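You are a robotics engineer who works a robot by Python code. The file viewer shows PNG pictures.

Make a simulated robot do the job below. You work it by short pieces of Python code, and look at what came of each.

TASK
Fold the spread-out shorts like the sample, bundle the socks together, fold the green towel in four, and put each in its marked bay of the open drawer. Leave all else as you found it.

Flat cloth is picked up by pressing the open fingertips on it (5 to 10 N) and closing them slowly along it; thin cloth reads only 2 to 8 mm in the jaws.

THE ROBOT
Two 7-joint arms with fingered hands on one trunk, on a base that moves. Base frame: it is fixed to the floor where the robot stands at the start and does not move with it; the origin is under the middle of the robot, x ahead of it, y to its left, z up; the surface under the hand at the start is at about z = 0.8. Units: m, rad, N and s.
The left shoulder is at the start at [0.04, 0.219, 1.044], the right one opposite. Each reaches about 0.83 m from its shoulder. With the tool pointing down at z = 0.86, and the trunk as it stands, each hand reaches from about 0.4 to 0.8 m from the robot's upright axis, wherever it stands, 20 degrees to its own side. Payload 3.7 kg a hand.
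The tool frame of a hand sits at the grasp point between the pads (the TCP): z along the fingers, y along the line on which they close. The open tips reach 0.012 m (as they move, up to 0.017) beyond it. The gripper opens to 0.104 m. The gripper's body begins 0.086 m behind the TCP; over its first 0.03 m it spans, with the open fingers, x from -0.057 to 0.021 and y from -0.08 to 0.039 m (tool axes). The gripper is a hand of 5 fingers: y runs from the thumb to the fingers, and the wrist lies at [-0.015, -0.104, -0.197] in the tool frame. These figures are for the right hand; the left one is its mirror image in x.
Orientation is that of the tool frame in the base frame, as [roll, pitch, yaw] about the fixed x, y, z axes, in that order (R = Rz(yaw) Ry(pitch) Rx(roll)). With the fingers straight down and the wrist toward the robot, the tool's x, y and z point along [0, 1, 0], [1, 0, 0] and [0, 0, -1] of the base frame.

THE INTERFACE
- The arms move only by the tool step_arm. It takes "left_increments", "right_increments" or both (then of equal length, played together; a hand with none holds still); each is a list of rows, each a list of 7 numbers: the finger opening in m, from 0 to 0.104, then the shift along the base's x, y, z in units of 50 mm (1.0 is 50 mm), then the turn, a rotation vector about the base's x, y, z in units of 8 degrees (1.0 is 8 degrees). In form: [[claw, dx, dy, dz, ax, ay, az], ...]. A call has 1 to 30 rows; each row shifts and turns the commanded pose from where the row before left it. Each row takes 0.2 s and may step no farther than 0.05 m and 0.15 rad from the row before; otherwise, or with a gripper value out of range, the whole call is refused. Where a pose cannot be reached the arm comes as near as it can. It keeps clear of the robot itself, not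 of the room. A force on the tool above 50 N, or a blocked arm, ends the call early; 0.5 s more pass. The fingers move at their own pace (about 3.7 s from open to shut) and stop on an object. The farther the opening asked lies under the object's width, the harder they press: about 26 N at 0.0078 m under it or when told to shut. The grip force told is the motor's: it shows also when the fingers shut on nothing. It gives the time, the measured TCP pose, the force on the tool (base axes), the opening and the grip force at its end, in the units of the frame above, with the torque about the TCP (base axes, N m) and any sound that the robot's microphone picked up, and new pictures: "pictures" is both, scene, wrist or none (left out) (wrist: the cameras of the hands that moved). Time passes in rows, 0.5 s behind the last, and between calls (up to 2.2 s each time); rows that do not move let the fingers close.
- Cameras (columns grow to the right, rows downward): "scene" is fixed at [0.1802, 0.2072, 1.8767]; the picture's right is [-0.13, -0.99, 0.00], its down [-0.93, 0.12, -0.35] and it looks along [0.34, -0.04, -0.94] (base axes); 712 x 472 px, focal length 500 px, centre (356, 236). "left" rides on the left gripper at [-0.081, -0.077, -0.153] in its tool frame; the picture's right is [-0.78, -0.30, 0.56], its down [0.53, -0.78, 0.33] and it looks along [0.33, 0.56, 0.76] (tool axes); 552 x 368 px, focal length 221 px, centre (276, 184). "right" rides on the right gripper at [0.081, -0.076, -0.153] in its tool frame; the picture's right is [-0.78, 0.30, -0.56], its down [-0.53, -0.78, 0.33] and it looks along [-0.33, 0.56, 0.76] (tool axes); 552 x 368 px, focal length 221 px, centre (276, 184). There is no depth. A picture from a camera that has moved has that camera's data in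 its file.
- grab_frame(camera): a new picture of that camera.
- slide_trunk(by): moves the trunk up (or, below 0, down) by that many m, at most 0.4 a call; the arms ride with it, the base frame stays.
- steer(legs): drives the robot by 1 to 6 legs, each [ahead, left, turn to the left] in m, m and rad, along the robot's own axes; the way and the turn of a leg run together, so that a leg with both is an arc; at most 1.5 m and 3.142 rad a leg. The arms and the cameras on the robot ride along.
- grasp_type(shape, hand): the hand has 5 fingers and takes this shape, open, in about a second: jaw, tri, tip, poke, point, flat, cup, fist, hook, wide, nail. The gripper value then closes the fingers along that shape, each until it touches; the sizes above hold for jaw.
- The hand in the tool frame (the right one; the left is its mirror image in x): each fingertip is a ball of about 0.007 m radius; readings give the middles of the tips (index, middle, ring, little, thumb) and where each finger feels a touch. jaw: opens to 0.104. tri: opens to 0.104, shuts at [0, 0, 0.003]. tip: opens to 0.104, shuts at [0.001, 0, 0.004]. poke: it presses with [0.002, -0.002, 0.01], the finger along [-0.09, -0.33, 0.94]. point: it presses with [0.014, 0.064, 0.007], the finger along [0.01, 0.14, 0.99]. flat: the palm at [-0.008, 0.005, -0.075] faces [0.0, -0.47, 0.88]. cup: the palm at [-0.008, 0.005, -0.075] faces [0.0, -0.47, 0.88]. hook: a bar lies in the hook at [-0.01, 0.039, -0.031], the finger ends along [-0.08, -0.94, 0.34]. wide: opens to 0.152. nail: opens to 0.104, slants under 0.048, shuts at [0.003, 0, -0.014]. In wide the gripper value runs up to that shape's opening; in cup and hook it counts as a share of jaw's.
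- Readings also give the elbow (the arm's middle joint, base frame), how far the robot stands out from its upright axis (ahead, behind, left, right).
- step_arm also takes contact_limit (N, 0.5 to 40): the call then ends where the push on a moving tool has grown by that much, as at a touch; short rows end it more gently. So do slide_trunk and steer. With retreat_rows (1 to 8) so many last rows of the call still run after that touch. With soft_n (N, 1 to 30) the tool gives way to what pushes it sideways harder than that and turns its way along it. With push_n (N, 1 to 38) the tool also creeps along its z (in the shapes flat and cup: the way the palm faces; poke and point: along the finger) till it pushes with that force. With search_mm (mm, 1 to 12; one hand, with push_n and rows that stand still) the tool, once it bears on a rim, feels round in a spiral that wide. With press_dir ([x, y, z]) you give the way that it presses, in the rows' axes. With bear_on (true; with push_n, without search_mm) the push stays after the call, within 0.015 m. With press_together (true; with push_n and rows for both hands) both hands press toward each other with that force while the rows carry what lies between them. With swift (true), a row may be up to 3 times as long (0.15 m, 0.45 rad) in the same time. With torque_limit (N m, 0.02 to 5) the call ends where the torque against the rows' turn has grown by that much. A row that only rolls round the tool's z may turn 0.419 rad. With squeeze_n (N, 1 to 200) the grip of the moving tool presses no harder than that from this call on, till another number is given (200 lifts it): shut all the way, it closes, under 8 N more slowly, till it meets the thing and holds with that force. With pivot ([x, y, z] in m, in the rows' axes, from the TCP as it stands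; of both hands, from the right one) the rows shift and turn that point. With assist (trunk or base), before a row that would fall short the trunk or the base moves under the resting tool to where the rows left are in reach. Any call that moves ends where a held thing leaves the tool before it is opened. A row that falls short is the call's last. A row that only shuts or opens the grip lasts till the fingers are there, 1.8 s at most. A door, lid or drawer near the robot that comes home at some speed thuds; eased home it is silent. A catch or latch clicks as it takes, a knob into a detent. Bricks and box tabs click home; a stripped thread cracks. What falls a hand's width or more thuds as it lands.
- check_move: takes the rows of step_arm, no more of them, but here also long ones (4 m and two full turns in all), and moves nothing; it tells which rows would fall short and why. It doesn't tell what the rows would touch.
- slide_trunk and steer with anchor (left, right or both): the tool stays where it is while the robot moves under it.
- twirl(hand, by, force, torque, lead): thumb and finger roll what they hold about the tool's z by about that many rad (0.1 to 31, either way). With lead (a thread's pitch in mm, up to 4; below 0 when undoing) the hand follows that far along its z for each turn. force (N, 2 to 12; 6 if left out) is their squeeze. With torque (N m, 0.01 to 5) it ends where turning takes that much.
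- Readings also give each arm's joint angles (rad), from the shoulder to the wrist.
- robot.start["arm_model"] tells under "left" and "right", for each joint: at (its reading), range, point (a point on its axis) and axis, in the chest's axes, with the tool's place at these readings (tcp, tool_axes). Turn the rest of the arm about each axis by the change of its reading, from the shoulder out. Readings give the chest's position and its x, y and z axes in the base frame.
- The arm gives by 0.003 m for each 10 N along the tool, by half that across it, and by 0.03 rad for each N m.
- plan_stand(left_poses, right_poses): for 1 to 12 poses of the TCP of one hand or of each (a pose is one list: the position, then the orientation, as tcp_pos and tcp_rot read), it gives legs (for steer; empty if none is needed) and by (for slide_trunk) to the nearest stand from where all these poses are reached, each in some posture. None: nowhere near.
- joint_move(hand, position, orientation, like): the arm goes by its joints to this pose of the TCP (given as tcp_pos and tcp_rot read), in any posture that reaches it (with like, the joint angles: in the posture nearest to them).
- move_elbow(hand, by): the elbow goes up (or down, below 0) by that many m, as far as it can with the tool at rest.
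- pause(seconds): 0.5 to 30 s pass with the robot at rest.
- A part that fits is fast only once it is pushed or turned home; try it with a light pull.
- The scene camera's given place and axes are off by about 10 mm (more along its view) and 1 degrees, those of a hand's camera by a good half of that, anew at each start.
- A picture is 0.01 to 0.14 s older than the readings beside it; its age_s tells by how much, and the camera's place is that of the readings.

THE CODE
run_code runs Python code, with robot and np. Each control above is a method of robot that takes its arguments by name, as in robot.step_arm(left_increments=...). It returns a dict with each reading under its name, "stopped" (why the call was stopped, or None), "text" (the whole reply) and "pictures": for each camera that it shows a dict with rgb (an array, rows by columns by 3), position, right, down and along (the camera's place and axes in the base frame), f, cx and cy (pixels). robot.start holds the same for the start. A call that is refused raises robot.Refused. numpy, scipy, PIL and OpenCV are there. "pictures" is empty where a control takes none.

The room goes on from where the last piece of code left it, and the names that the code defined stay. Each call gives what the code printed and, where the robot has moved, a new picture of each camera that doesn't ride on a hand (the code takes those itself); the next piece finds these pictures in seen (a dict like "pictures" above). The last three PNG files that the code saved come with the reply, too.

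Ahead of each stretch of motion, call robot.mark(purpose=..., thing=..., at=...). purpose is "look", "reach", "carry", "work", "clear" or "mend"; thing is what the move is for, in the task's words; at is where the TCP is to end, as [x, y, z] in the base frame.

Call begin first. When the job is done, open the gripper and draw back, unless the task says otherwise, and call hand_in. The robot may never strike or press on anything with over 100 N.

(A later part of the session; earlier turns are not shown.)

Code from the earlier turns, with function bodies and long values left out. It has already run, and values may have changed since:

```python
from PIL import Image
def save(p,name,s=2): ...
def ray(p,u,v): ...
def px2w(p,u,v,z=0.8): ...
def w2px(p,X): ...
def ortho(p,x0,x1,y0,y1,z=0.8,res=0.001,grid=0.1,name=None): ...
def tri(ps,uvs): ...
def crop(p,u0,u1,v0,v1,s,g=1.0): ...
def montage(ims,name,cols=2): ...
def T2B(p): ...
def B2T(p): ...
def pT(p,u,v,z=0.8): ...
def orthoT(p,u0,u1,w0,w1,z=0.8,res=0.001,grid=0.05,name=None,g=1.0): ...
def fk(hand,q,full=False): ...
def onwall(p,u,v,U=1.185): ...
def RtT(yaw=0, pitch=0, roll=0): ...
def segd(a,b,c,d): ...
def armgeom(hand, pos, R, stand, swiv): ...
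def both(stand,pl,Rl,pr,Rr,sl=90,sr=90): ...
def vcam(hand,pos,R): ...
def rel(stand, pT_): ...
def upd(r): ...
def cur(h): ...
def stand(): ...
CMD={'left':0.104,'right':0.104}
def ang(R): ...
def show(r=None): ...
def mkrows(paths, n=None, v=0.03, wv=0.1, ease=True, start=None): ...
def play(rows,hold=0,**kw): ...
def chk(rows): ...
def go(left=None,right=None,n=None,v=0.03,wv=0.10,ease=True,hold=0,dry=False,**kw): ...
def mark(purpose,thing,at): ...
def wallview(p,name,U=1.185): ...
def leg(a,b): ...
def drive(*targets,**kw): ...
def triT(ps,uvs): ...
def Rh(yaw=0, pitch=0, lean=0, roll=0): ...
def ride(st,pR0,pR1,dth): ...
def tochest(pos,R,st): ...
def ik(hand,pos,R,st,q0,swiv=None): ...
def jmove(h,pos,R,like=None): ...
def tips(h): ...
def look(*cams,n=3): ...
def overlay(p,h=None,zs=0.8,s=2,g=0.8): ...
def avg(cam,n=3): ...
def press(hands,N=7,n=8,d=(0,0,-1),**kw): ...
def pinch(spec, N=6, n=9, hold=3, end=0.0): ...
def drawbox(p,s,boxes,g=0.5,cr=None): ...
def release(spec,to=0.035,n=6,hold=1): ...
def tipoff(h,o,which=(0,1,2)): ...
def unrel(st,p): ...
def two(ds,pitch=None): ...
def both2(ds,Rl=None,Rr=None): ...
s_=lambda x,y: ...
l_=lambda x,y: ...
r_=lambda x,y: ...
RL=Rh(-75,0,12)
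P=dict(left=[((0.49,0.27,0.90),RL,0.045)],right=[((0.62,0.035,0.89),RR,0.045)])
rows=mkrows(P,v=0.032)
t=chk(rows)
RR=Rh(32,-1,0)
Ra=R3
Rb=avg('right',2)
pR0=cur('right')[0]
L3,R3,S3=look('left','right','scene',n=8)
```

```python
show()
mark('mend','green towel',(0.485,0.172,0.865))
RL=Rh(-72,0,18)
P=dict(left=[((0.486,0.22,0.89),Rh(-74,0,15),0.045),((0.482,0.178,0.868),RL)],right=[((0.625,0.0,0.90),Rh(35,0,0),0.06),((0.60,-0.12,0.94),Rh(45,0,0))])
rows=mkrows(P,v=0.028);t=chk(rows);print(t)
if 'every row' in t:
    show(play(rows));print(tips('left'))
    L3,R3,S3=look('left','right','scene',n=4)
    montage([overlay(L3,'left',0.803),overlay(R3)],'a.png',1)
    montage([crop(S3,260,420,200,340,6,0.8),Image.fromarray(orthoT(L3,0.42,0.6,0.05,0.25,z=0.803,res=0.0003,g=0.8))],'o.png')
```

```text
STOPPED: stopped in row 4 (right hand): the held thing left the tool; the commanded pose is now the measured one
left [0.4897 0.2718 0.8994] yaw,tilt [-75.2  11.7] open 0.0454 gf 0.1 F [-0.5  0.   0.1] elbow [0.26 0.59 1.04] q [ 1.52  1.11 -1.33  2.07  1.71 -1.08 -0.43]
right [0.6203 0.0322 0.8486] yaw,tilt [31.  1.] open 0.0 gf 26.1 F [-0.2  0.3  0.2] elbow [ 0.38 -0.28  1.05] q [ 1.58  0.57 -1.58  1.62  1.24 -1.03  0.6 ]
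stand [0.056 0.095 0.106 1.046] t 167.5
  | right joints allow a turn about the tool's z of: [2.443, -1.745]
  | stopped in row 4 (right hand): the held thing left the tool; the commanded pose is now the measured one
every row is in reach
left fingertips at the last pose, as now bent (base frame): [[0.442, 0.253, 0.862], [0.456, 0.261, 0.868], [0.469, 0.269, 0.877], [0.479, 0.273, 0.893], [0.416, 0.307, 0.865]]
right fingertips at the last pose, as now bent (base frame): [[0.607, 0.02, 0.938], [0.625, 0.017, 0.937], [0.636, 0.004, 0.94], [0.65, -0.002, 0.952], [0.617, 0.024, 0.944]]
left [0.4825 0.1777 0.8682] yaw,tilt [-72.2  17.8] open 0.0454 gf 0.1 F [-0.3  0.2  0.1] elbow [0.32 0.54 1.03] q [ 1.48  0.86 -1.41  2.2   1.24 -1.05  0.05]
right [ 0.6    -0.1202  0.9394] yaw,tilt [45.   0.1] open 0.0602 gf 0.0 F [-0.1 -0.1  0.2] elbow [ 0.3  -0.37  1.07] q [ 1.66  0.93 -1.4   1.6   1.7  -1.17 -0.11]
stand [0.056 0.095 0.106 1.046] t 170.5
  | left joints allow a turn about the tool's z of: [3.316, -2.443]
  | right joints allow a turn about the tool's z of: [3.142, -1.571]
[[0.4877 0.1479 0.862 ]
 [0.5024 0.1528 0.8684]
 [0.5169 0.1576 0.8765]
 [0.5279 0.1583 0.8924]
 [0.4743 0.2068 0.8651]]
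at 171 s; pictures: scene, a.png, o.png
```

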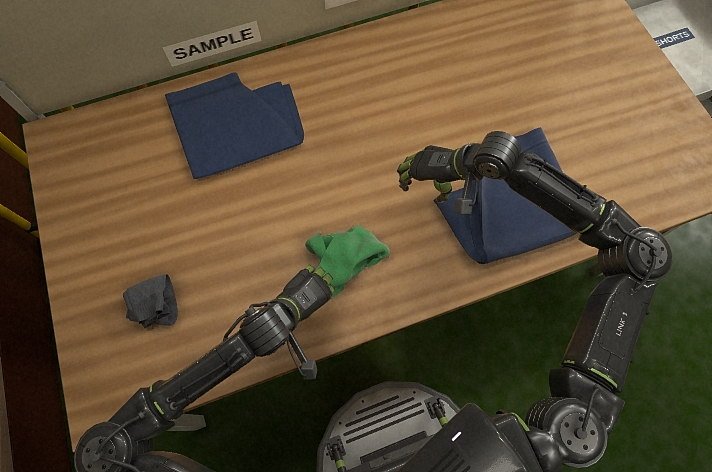

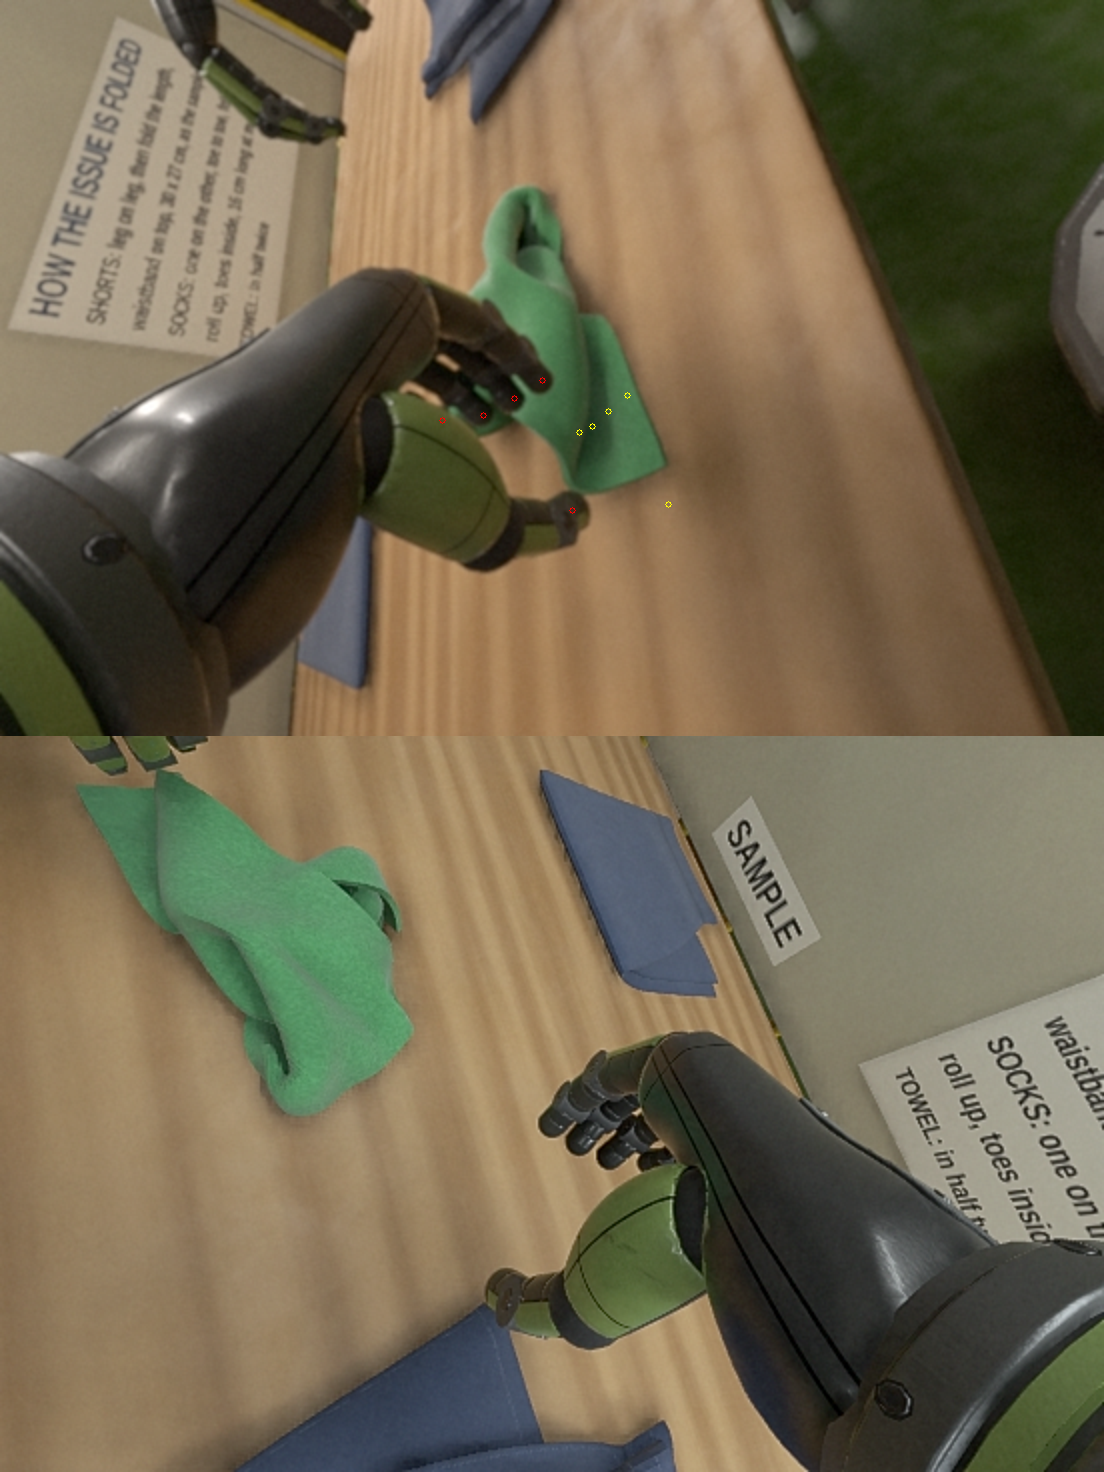

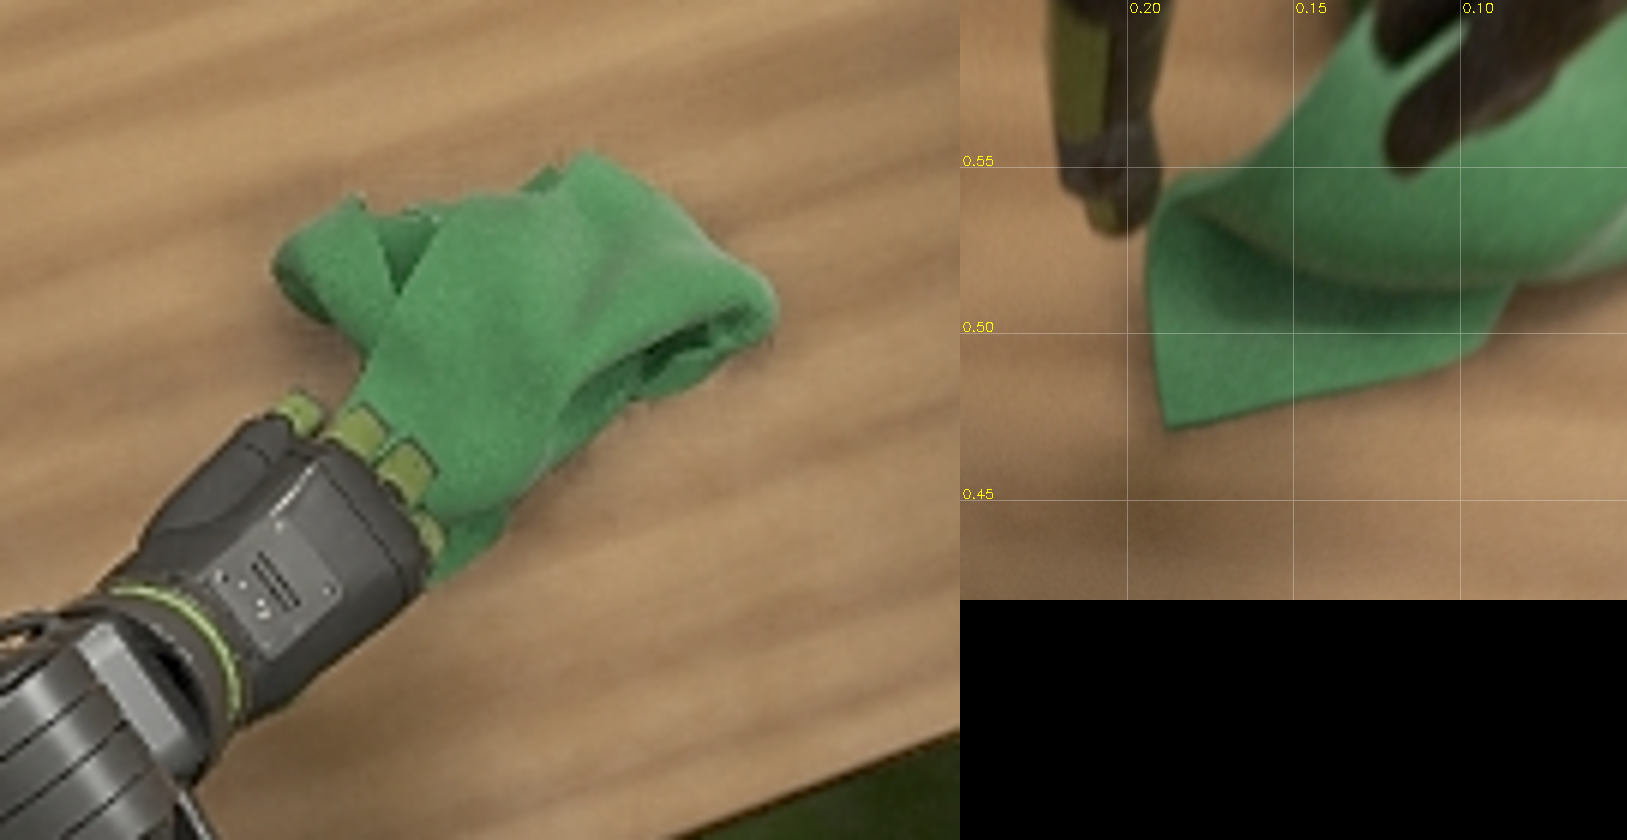

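```python
mark('reach','towel near corner',(0.488,0.168,0.812))
r=upd(robot.grasp_type(shape='tip',hand='left'));show(r);CMD['left']=r['left_opening']
print(r['left_fingertips']);print(tips('left'))
L3=avg('left',2);montage([overlay(L3,'left',0.803)],'a.png',1)
```

```text
left [0.4826 0.1778 0.8682] yaw,tilt [-72.1  17.8] open 0.0926 gf 0.1 F [-0.4  0.2  0.3] elbow [0.32 0.54 1.03] q [ 1.48  0.86 -1.41  2.2   1.24 -1.05  0.05]
right [ 0.6002 -0.1201  0.9401] yaw,tilt [45.   0.1] open 0.0602 gf 0.1 F [ 0.1 -0.1  0.2] elbow [ 0.3  -0.37  1.07] q [ 1.66  0.93 -1.4   1.6   1.7  -1.17 -0.11]
stand [0.056 0.095 0.106 1.046] t 171.4
[[-0.0001, 0.0577, 0.0021], [0.0092, -0.0041, -0.0437], [0.0252, -0.0078, -0.0514], [0.037, -0.0089, -0.0568], [-0.0004, -0.0589, 0.0025]]
[[0.5008 0.123  0.8661]
 [0.4769 0.1802 0.9126]
 [0.488  0.1877 0.9249]
 [0.4968 0.1917 0.9336]
 [0.4648 0.2339 0.8657]]
at 172 s; pictures: scene, a.png
```

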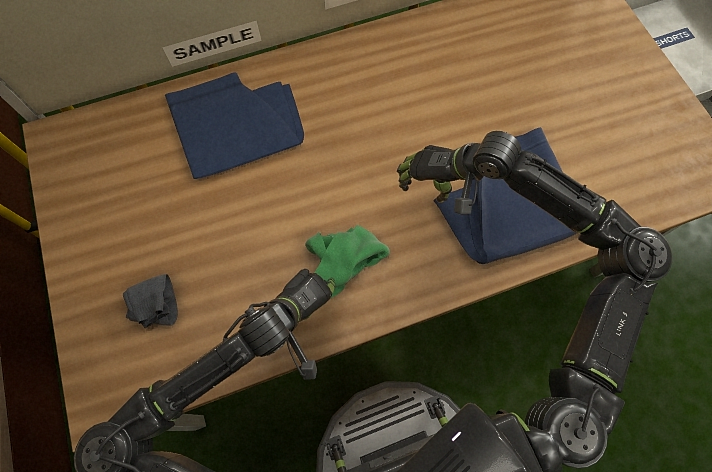

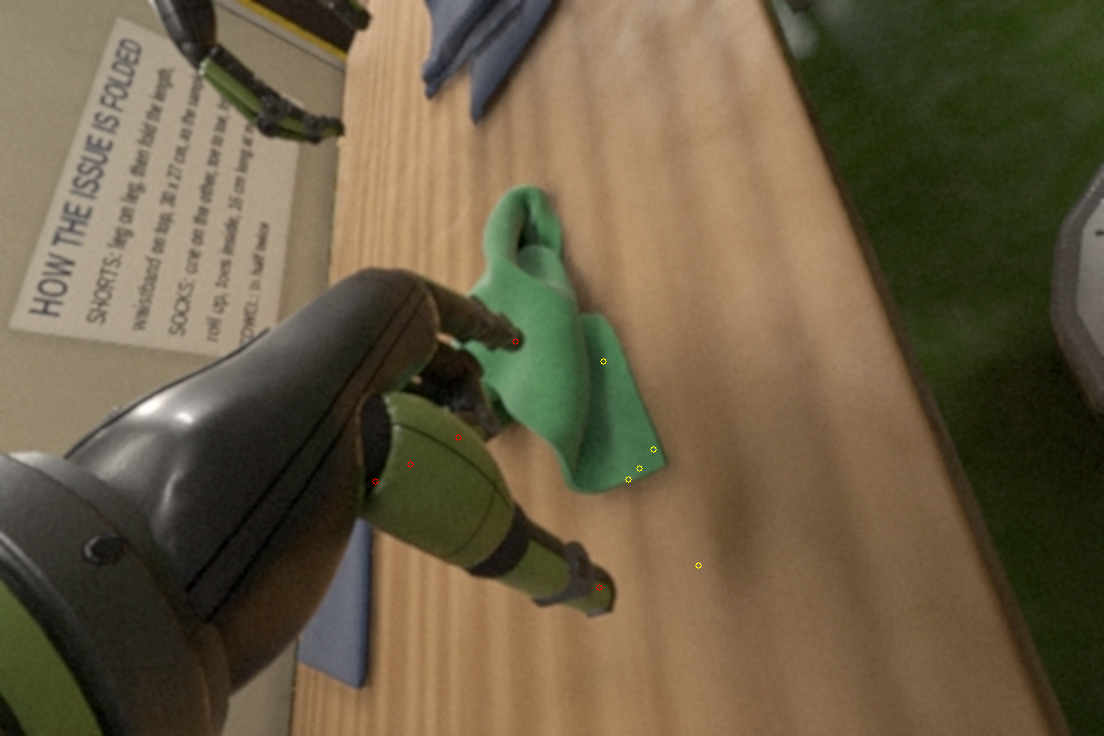

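```python
RL=Rh(-78.5,0,18)
r=go(left=[((0.484,0.158,0.852),RL,0.046),((0.4865,0.155,0.826),)],n=7,hold=3,ease=False)
r=press(['left'],7,8);print(tips('left'))
La=avg('left',2)
mark('work','towel near corner',(0.488,0.143,0.812))
r=pinch({'left':(0.002,-0.012,0)},N=7,n=9,hold=2);print(tips('left'))
Lb=avg('left',2)
pL0=cur('left')[0]
r=go(left=[(pL0+[-0.002,0.003,0.035],)],v=0.012)
L3,R3,S3=look('left','right','scene',n=2)
montage([overlay(La,s=1.5),overlay(Lb,s=1.5),overlay(L3,s=1.5),overlay(R3,s=1.5)],'a.png',2)
```

```text
left [0.4863 0.1545 0.8258] yaw,tilt [-78.2  18. ] open 0.0446 gf 0.0 F [-0.5  0.2  0.3] elbow [0.33 0.53 1.01] q [ 1.42  0.8  -1.48  2.14  1.18 -0.95 -0.04]
right [ 0.6002 -0.1202  0.9401] yaw,tilt [45.   0.1] open 0.0602 gf 0.1 F [-0.  -0.1  0.5] elbow [ 0.3  -0.37  1.07] q [ 1.66  0.93 -1.4   1.6   1.7  -1.18 -0.11]
stand [0.056 0.095 0.106 1.044] t 175.9
  | left_mean force: [-0.26, 0.14, 0.19]
  | right_mean force: [0.08, -0.04, 0.5]
  | left joints allow a turn about the tool's z of: [3.316, -1.571]
left [0.4862 0.1547 0.8111] yaw,tilt [-78.2  18.2] open 0.0478 gf 0.2 F [-1.1  0.4  5. ] elbow [0.33 0.53 1.  ] q [ 1.38  0.8  -1.5   2.14  1.13 -0.92 -0.04]
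right [ 0.6003 -0.1202  0.9397] yaw,tilt [45.   0.1] open 0.0602 gf 0.3 F [ 0.2 -0.1  0.5] elbow [ 0.3  -0.37  1.07] q [ 1.66  0.93 -1.4   1.59  1.7  -1.18 -0.11]
stand [0.056 0.095 0.106 1.044] t 178.0
  | left_mean force: [-0.58, 0.25, 2.88]
  | right_mean force: [0.1, -0.03, 0.52]
  | left joints allow a turn about the tool's z of: [3.316, -1.571]
[[0.4929 0.1251 0.8084]
 [0.479  0.1581 0.8586]
 [0.491  0.1632 0.871 ]
 [0.4986 0.1666 0.8816]
 [0.48   0.1854 0.8087]]
left [0.4883 0.1433 0.8106] yaw,tilt [-78.1  18.2] open 0.01 gf 25.8 F [-1.   2.3  6.9] elbow [0.34 0.52 1.  ] q [ 1.38  0.76 -1.5   2.12  1.11 -0.94 -0.02]
right [ 0.5999 -0.1199  0.94  ] yaw,tilt [45.   0.1] open 0.0602 gf 0.1 F [ 0.4 -0.4  0.7] elbow [ 0.3  -0.37  1.07] q [ 1.66  0.93 -1.4   1.6   1.7  -1.18 -0.11]
stand [0.056 0.095 0.106 1.044] t 180.3
  | left_mean force: [-1.5, 1.71, 6.85]
  | right_mean force: [0.31, -0.21, 0.68]
  | left joints allow a turn about the tool's z of: [3.316, -1.571]
[[0.4889 0.1362 0.8076]
 [0.4789 0.1431 0.8694]
 [0.4909 0.1486 0.8799]
 [0.4997 0.1514 0.8887]
 [0.4875 0.1511 0.8102]]
left [0.486  0.1454 0.8424] yaw,tilt [-78.1  18.1] open 0.0052 gf 25.5 F [-0.3 -0.   0.1] elbow [0.34 0.52 1.02] q [ 1.44  0.77 -1.45  2.14  1.2  -0.99 -0.02]
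right [ 0.6001 -0.1203  0.9398] yaw,tilt [45.   0.1] open 0.0602 gf 0.1 F [ 0.2 -0.1  0.6] elbow [ 0.3  -0.37  1.07] q [ 1.66  0.93 -1.4   1.6   1.7  -1.18 -0.11]
stand [0.056 0.095 0.106 1.044] t 181.8
  | left joints allow a turn about the tool's z of: [3.316, -2.443]
at 182 s; pictures: scene, a.png
```

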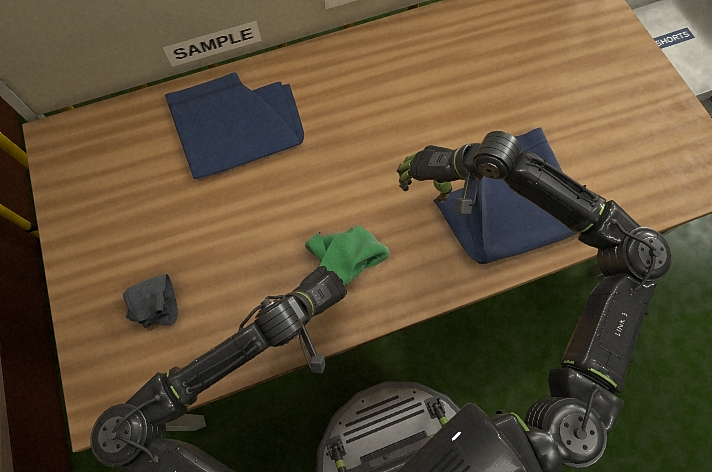

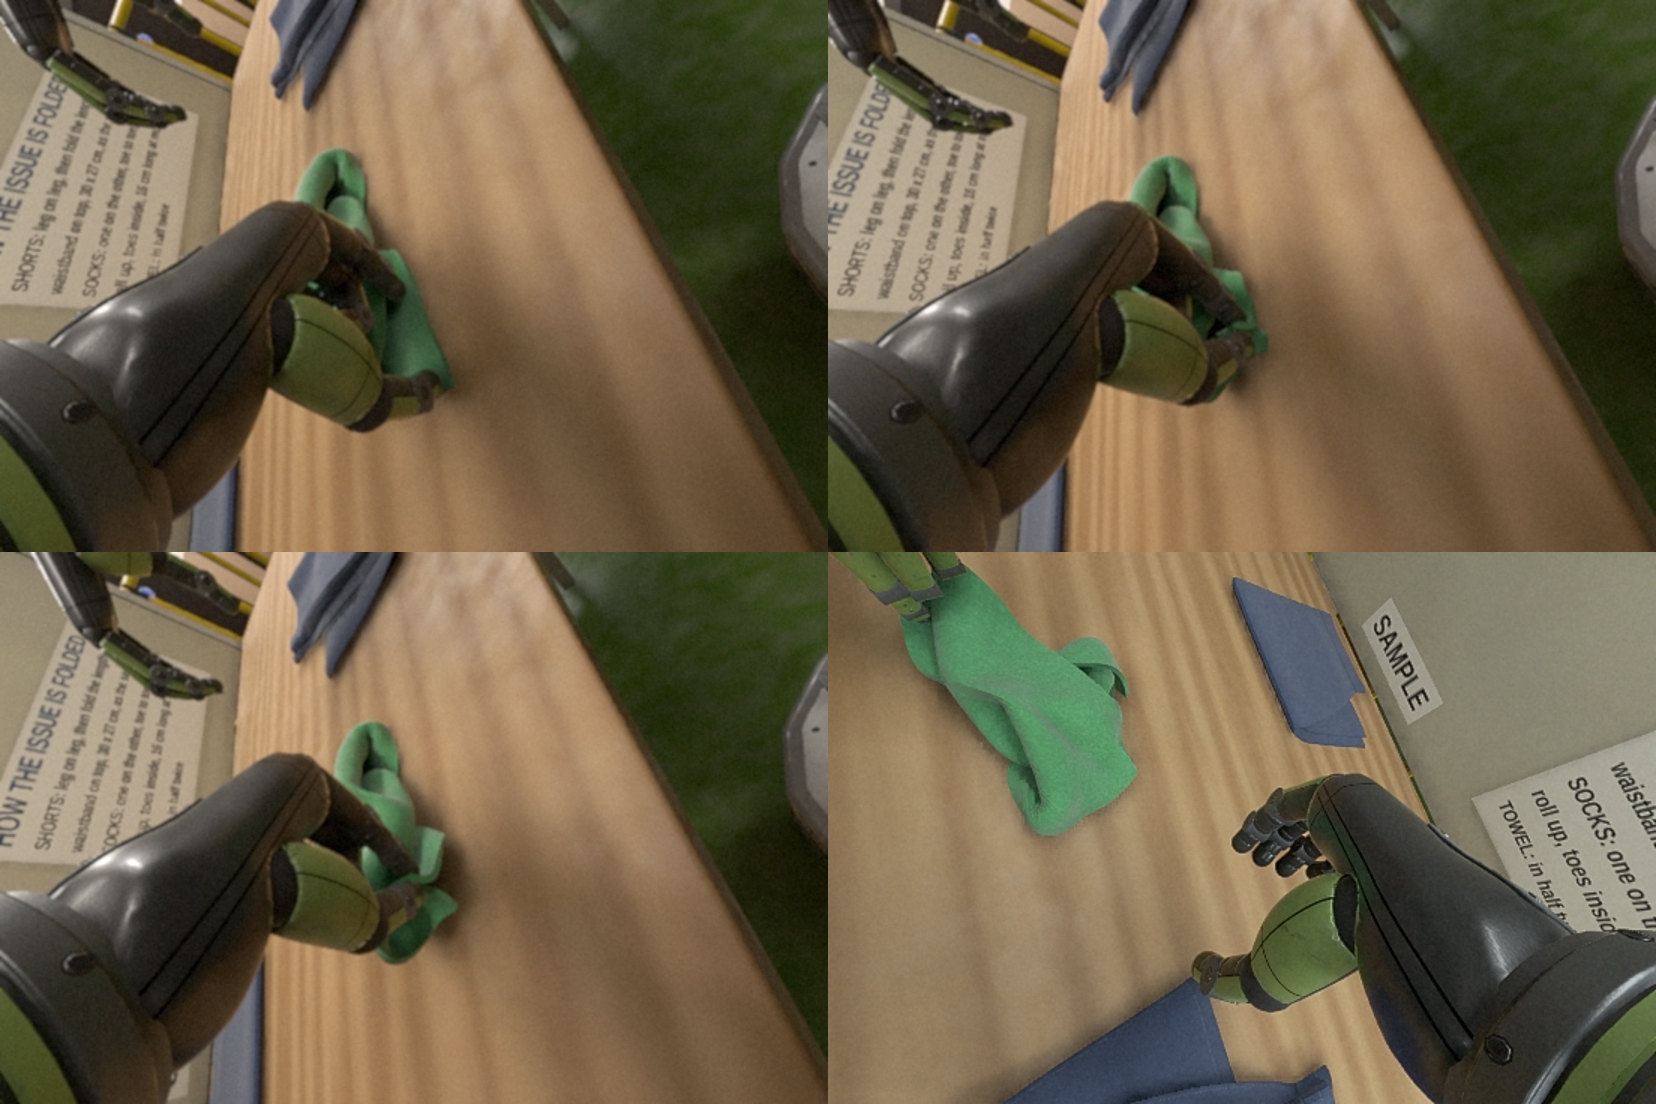

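```python
mark('work','green towel',(0.55,0.16,1.22))
P=dict(left=[((0.50,0.15,0.92),Rh(-76,8,16)),((0.55,0.16,1.05),Rh(-70,25,10))])
rows=mkrows(P,v=0.025);t=chk(rows);print(t)
if 'every row' in t:
    r=play(rows);show(r)
    La,Ra,Sa=look('left','right','scene',n=1)
    if not r['stopped']:
        r=upd(robot.slide_trunk(by=0.17));show(r)
    L3,R3,S3=look('left','right','scene',n=1)
    montage([overlay(La,s=1.5),overlay(Ra,s=1.5),overlay(L3,s=1.5),overlay(R3,s=1.5)],'a.png',2)
```

```text
every row is in reach
left fingertips at the last pose, as now bent (base frame): [[0.503, 0.272, 1.05], [0.484, 0.301, 1.103], [0.494, 0.314, 1.11], [0.501, 0.323, 1.116], [0.499, 0.286, 1.046]]
left [0.5506 0.1604 1.0495] yaw,tilt [-70.2  26.7] open 0.004 gf 26.0 F [-0.2  0.1 -0.2] elbow [0.32 0.54 1.06] q [ 1.59  0.84 -1.12  1.86  1.74 -0.92 -0.2 ]
right [ 0.6002 -0.1199  0.9398] yaw,tilt [45.   0.1] open 0.0602 gf 0.1 F [-0.1 -0.3  0.4] elbow [ 0.3  -0.37  1.07] q [ 1.66  0.93 -1.39  1.6   1.7  -1.18 -0.11]
stand [0.056 0.095 0.106 1.045] t 184.5
  | left joints allow a turn about the tool's z of: [2.793, -2.967]
left [0.5511 0.1607 1.2193] yaw,tilt [-70.2  26.7] open 0.004 gf 26.1 F [-0.2  0.  -0.5] elbow [0.32 0.54 1.23] q [ 1.61  0.85 -1.14  1.87  1.75 -0.9  -0.2 ]
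right [ 0.601  -0.12    1.1092] yaw,tilt [45.   0.1] open 0.0602 gf 0.1 F [ 0.1 -0.2  0.5] elbow [ 0.3  -0.37  1.24] q [ 1.66  0.94 -1.4   1.6   1.7  -1.17 -0.11]
stand [0.056 0.095 0.106 1.215] t 187.8
at 188 s; pictures: scene, a.png
```

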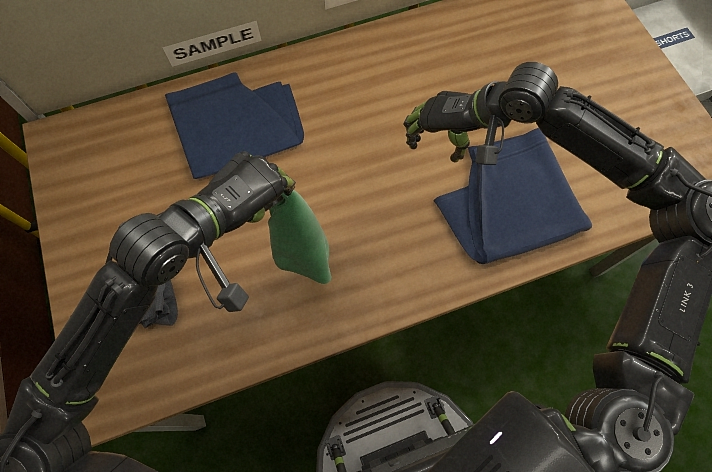

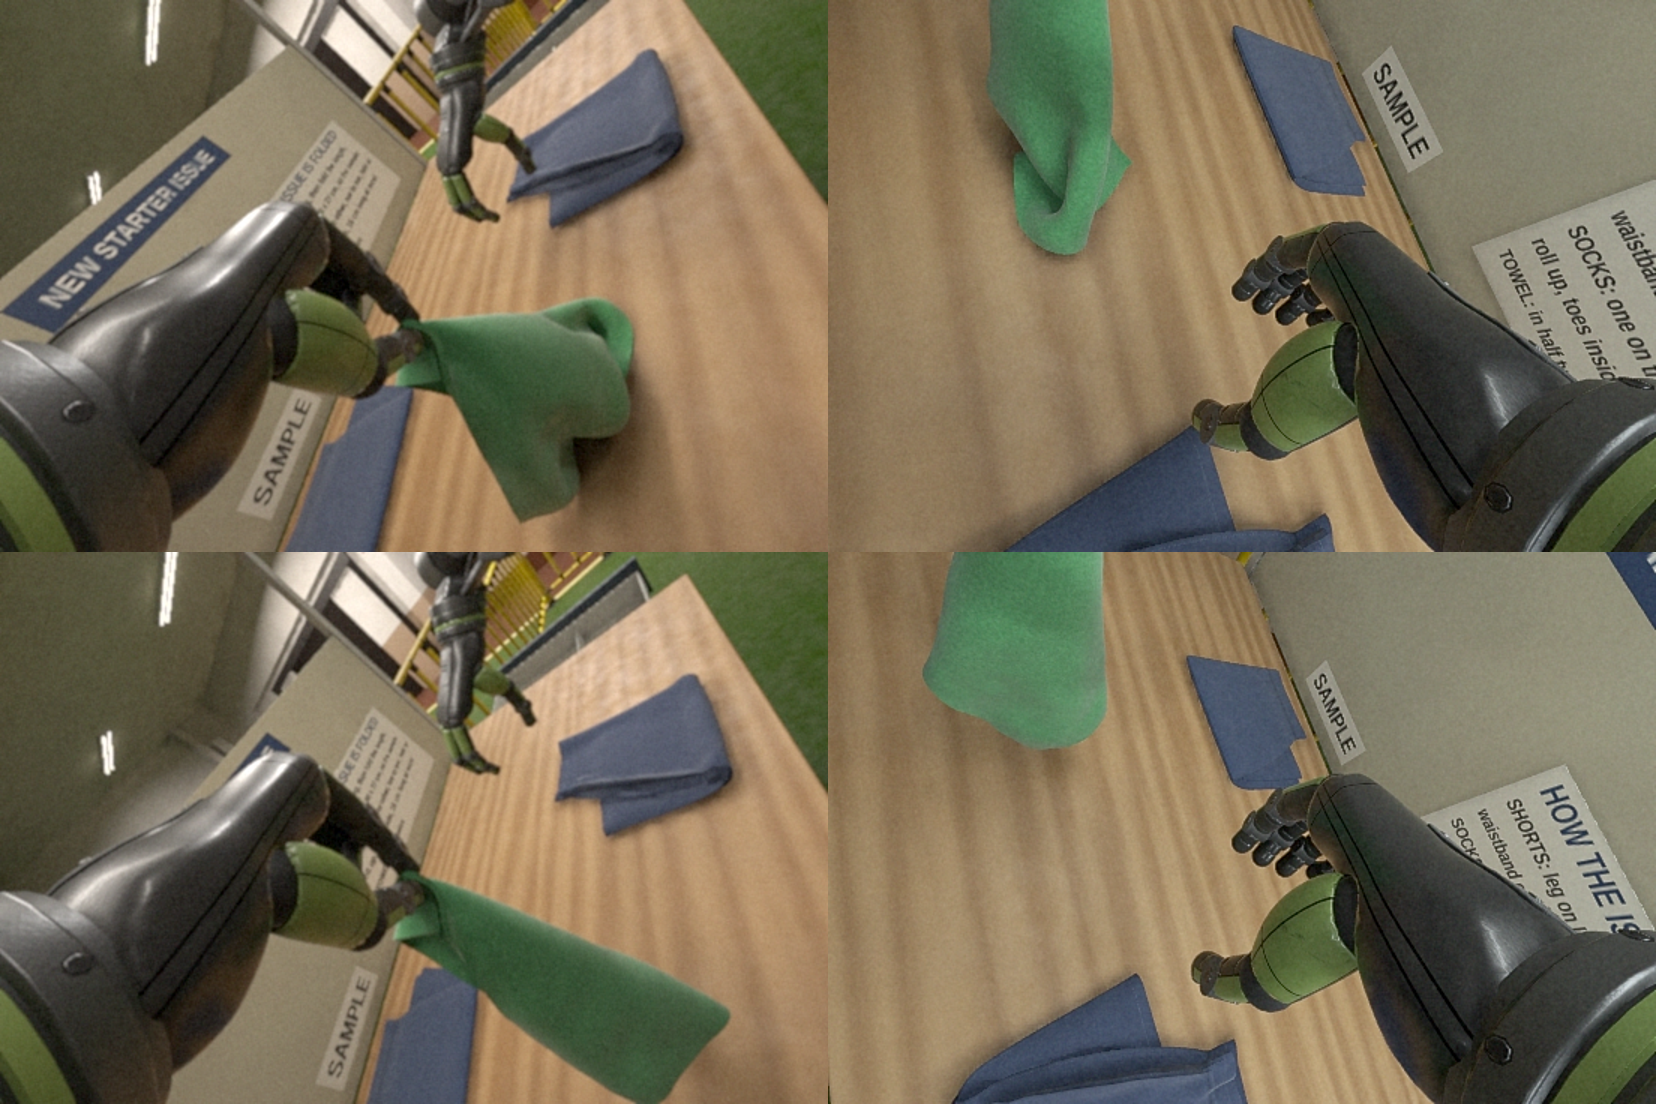

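```python
L3,R3,S3=look('left','right','scene',n=6)
montage([crop(S3,240,350,160,300,7,0.6),crop(L3,245,505,195,368,4,0.6),crop(R3,40,210,0,150,5,0.7)],'a.png',2)
print(np.round(B2T(L3['position']),3),np.round(B2T(R3['position']),3),np.round(B2T(S3['position']),3))
triT([S3,L3,R3],[(327,283),(730/1.5,(1018-552)/1.5),((925-828)/1.5,(678-552)/1.5)])
```

```text
[0.407 0.246 1.308] [ 0.494 -0.115  1.267] [0.222 0.162 1.877]
[0.4848 0.1386 0.9371] [[-6.7, -2.1], [2.6, -6.8], [-2.6, 3.5]]
at 192 s; pictures: a.png
```

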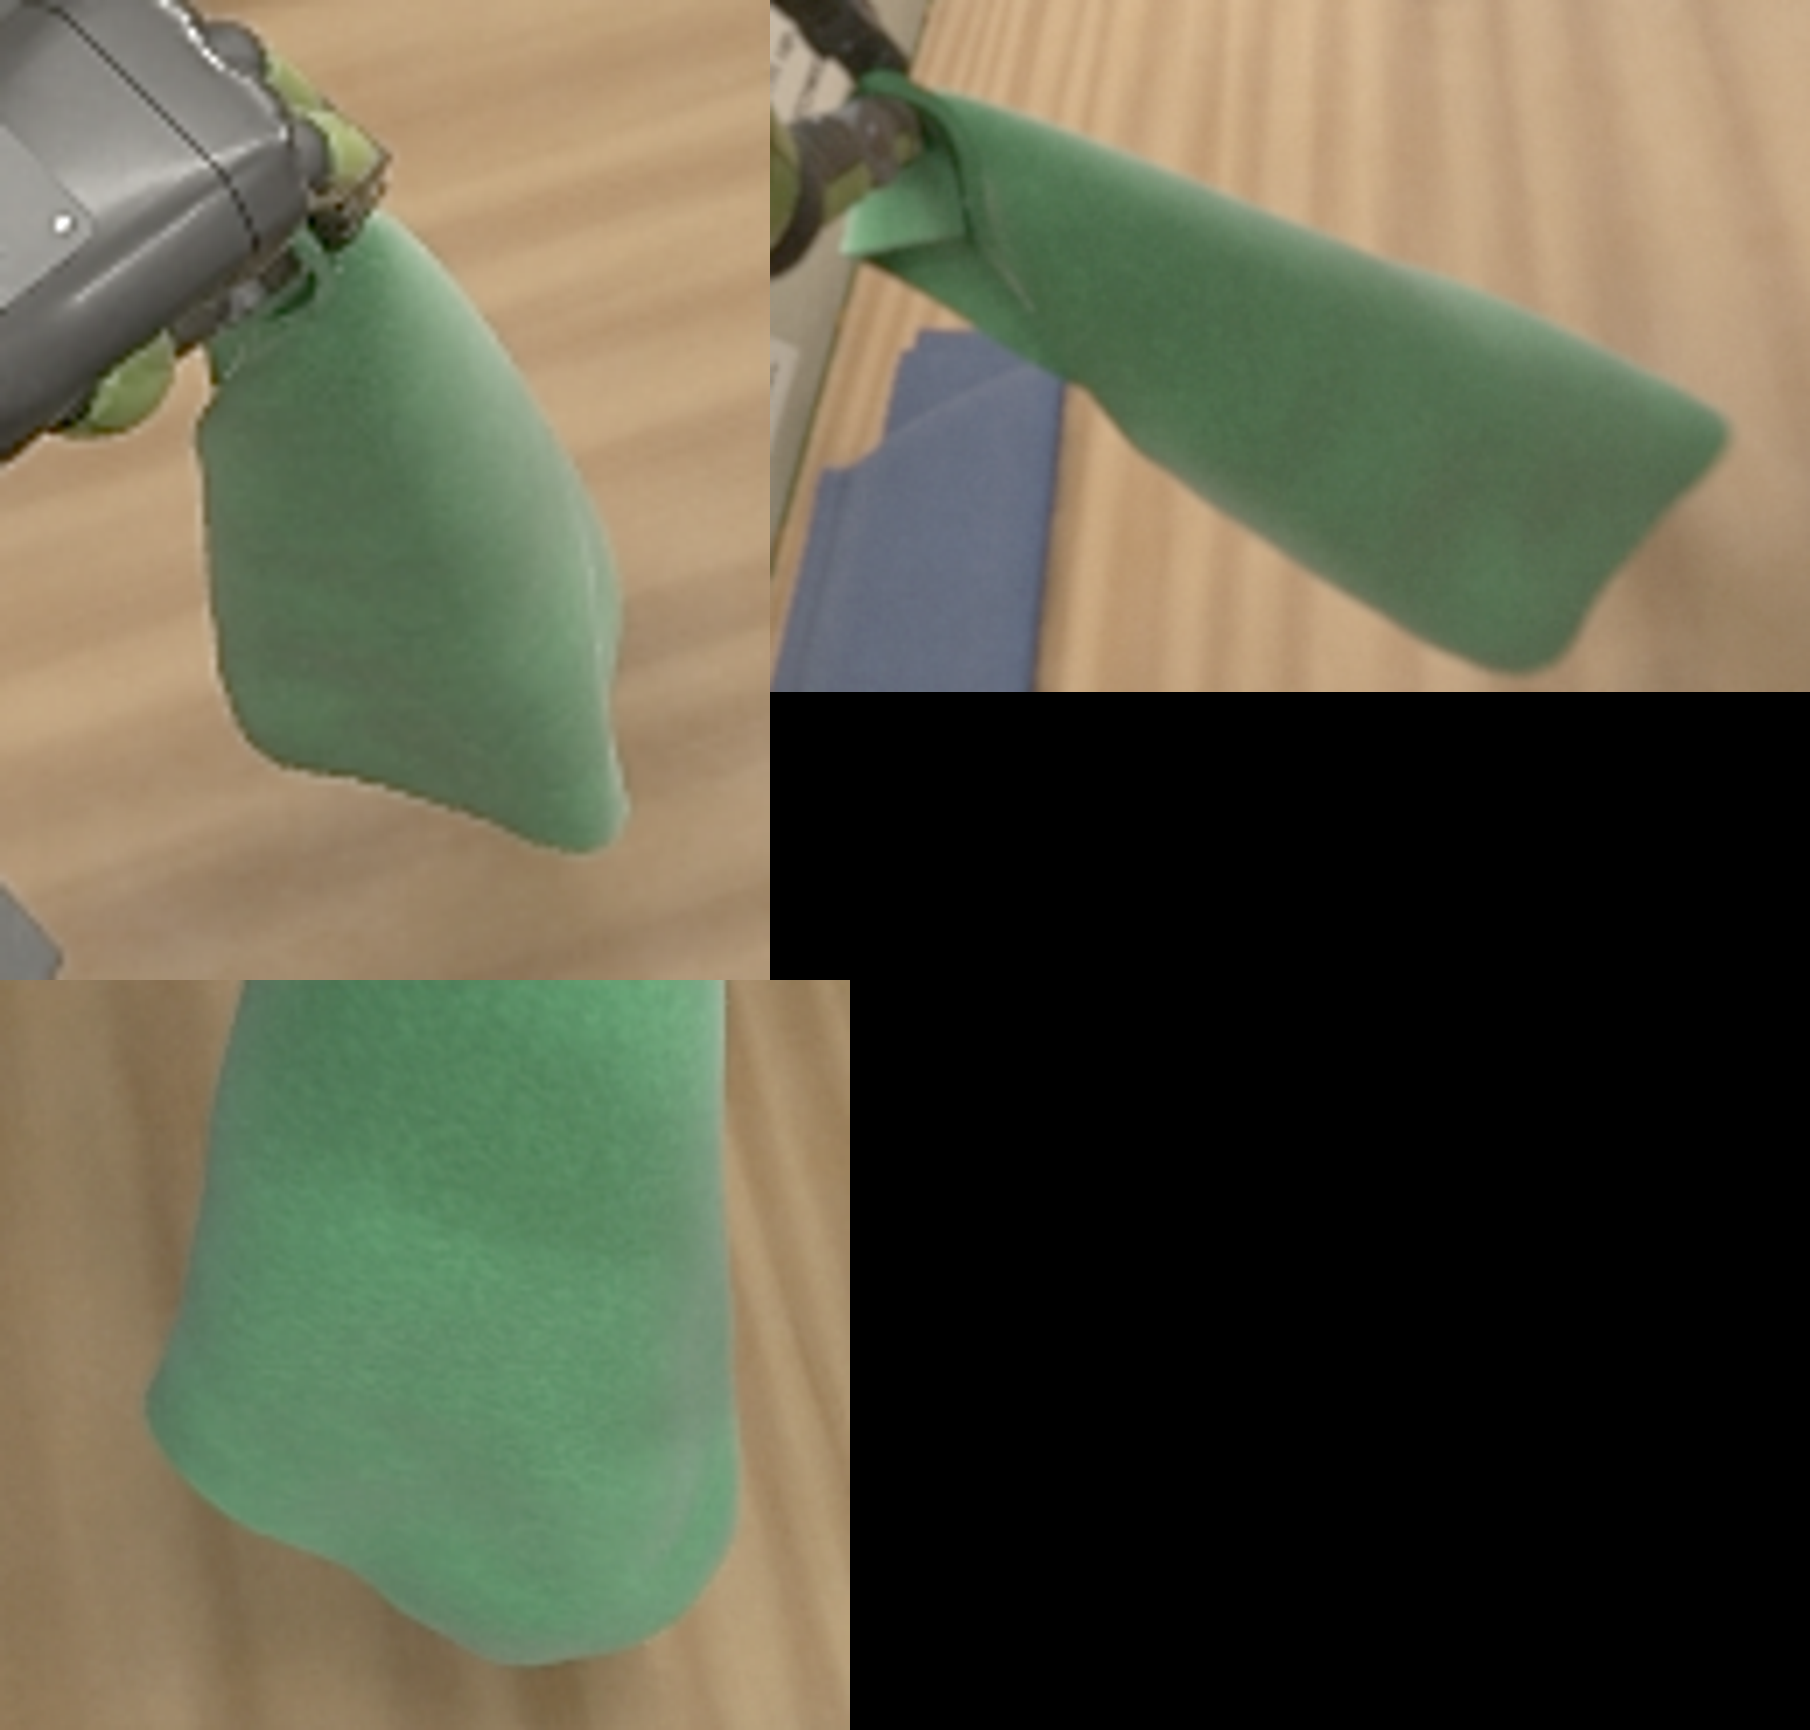

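```python
P=dict(left=[((0.66,0.06,1.19),Rh(-92,18,10)),((0.72,0.02,1.115),Rh(-105,12,10)),((0.655,0.04,1.04),Rh(-105,8,12)),((0.55,0.075,0.945),Rh(-105,4,20)),((0.455,0.11,0.86),Rh(-105,0,28))],
       right=[((0.585,-0.20,1.10),Rh(45,0,0)),((0.58,-0.25,1.08),),((0.58,-0.26,1.05),),((0.58,-0.26,1.02),),((0.59,-0.25,1.0),)])
rows=mkrows(P,v=0.027);t=chk(rows);print(len(rows['left']),t)
if 'every row' in t:
    mark('work','green towel',P['left'][-1][0]);r=play(rows);show(r)
    L3,R3,S3=look('left','right','scene',n=2)
    montage([overlay(L3),overlay(R3)],'a.png',1)
    orthoT(S3,0.35,0.95,-0.25,0.35,name='o.png',res=0.0006,g=0.7);
```

```text
26 left hand would fall short: row 9, 10, 11 (row 9: the arm is stretched; short by 0.025 m and 0.052 rad; another posture of the arm reaches the last pose; with assist the robot looks for a place from which the rows are in reach)
left fingertips at the last pose, as now bent (base frame): [[0.418, 0.201, 0.856], [0.398, 0.211, 0.917], [0.41, 0.213, 0.93], [0.418, 0.214, 0.94], [0.42, 0.215, 0.861]]
right fingertips at the last pose, as now bent (base frame): [[0.644, -0.078, 0.997], [0.659, -0.087, 0.997], [0.673, -0.096, 1.001], [0.687, -0.102, 1.013], [0.61, -0.144, 0.998]]
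at 192 s; pictures: scene
```

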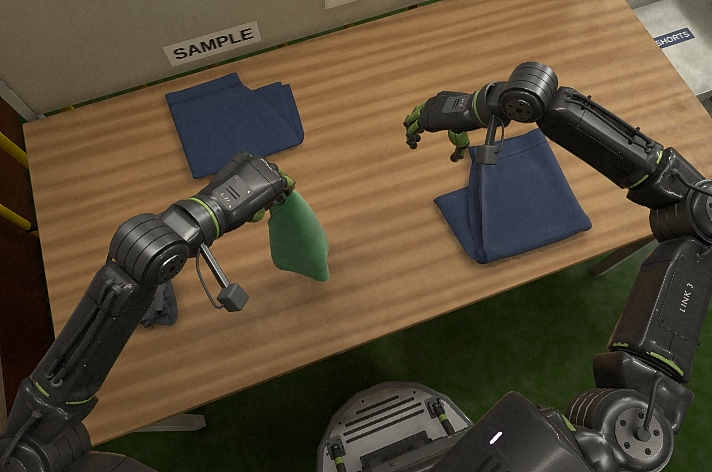

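```python
P=dict(left=[((0.65,0.07,1.185),Rh(-84,20,14)),((0.705,0.035,1.115),Rh(-92,16,18)),((0.645,0.048,1.04),Rh(-100,10,20)),((0.55,0.075,0.948),Rh(-103,4,24)),((0.45,0.105,0.86),Rh(-103,0,28))],
       right=[((0.585,-0.20,1.10),Rh(45,0,0)),((0.58,-0.25,1.08),),((0.58,-0.26,1.05),),((0.58,-0.26,1.02),),((0.59,-0.25,1.0),)])
rows=mkrows(P,v=0.027);t=chk(rows);print(len(rows['left']),t)
if 'every row' in t:
    mark('work','green towel',P['left'][-1][0]);r=play(rows);show(r)
    L3,R3,S3=look('left','right','scene',n=2)
    montage([overlay(L3),overlay(R3)],'a.png',1)
    orthoT(S3,0.35,0.95,-0.25,0.35,name='o.png',res=0.0006,g=0.7);
```

```text
25 every row is in reach
left fingertips at the last pose, as now bent (base frame): [[0.414, 0.195, 0.856], [0.394, 0.205, 0.917], [0.406, 0.207, 0.93], [0.414, 0.208, 0.94], [0.416, 0.209, 0.861]]
right fingertips at the last pose, as now bent (base frame): [[0.645, -0.077, 0.997], [0.659, -0.086, 0.997], [0.673, -0.095, 1.001], [0.687, -0.102, 1.013], [0.61, -0.144, 0.998]]
left [0.4483 0.1043 0.8607] yaw,tilt [-103.1   27.6] open 0.004 gf 25.7 F [-0.2 -0.3 -0.1] elbow [0.31 0.51 1.08] q [ 1.    0.7  -1.51  2.04  0.93 -0.7  -0.57]
right [ 0.5891 -0.2499  1.0015] yaw,tilt [45.   0.1] open 0.0602 gf 0.1 F [0.  0.1 0.6] elbow [ 0.24 -0.41  1.2 ] q [ 1.42  1.17 -1.41  1.5   1.83 -1.01 -0.55]
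stand [0.056 0.095 0.106 1.215] t 197.9
  | left joints allow a turn about the tool's z of: [4.014, -2.269]
  | right joints allow a turn about the tool's z of: [3.665, -1.571]
at 198 s; pictures: scene, a.png, o.png
```

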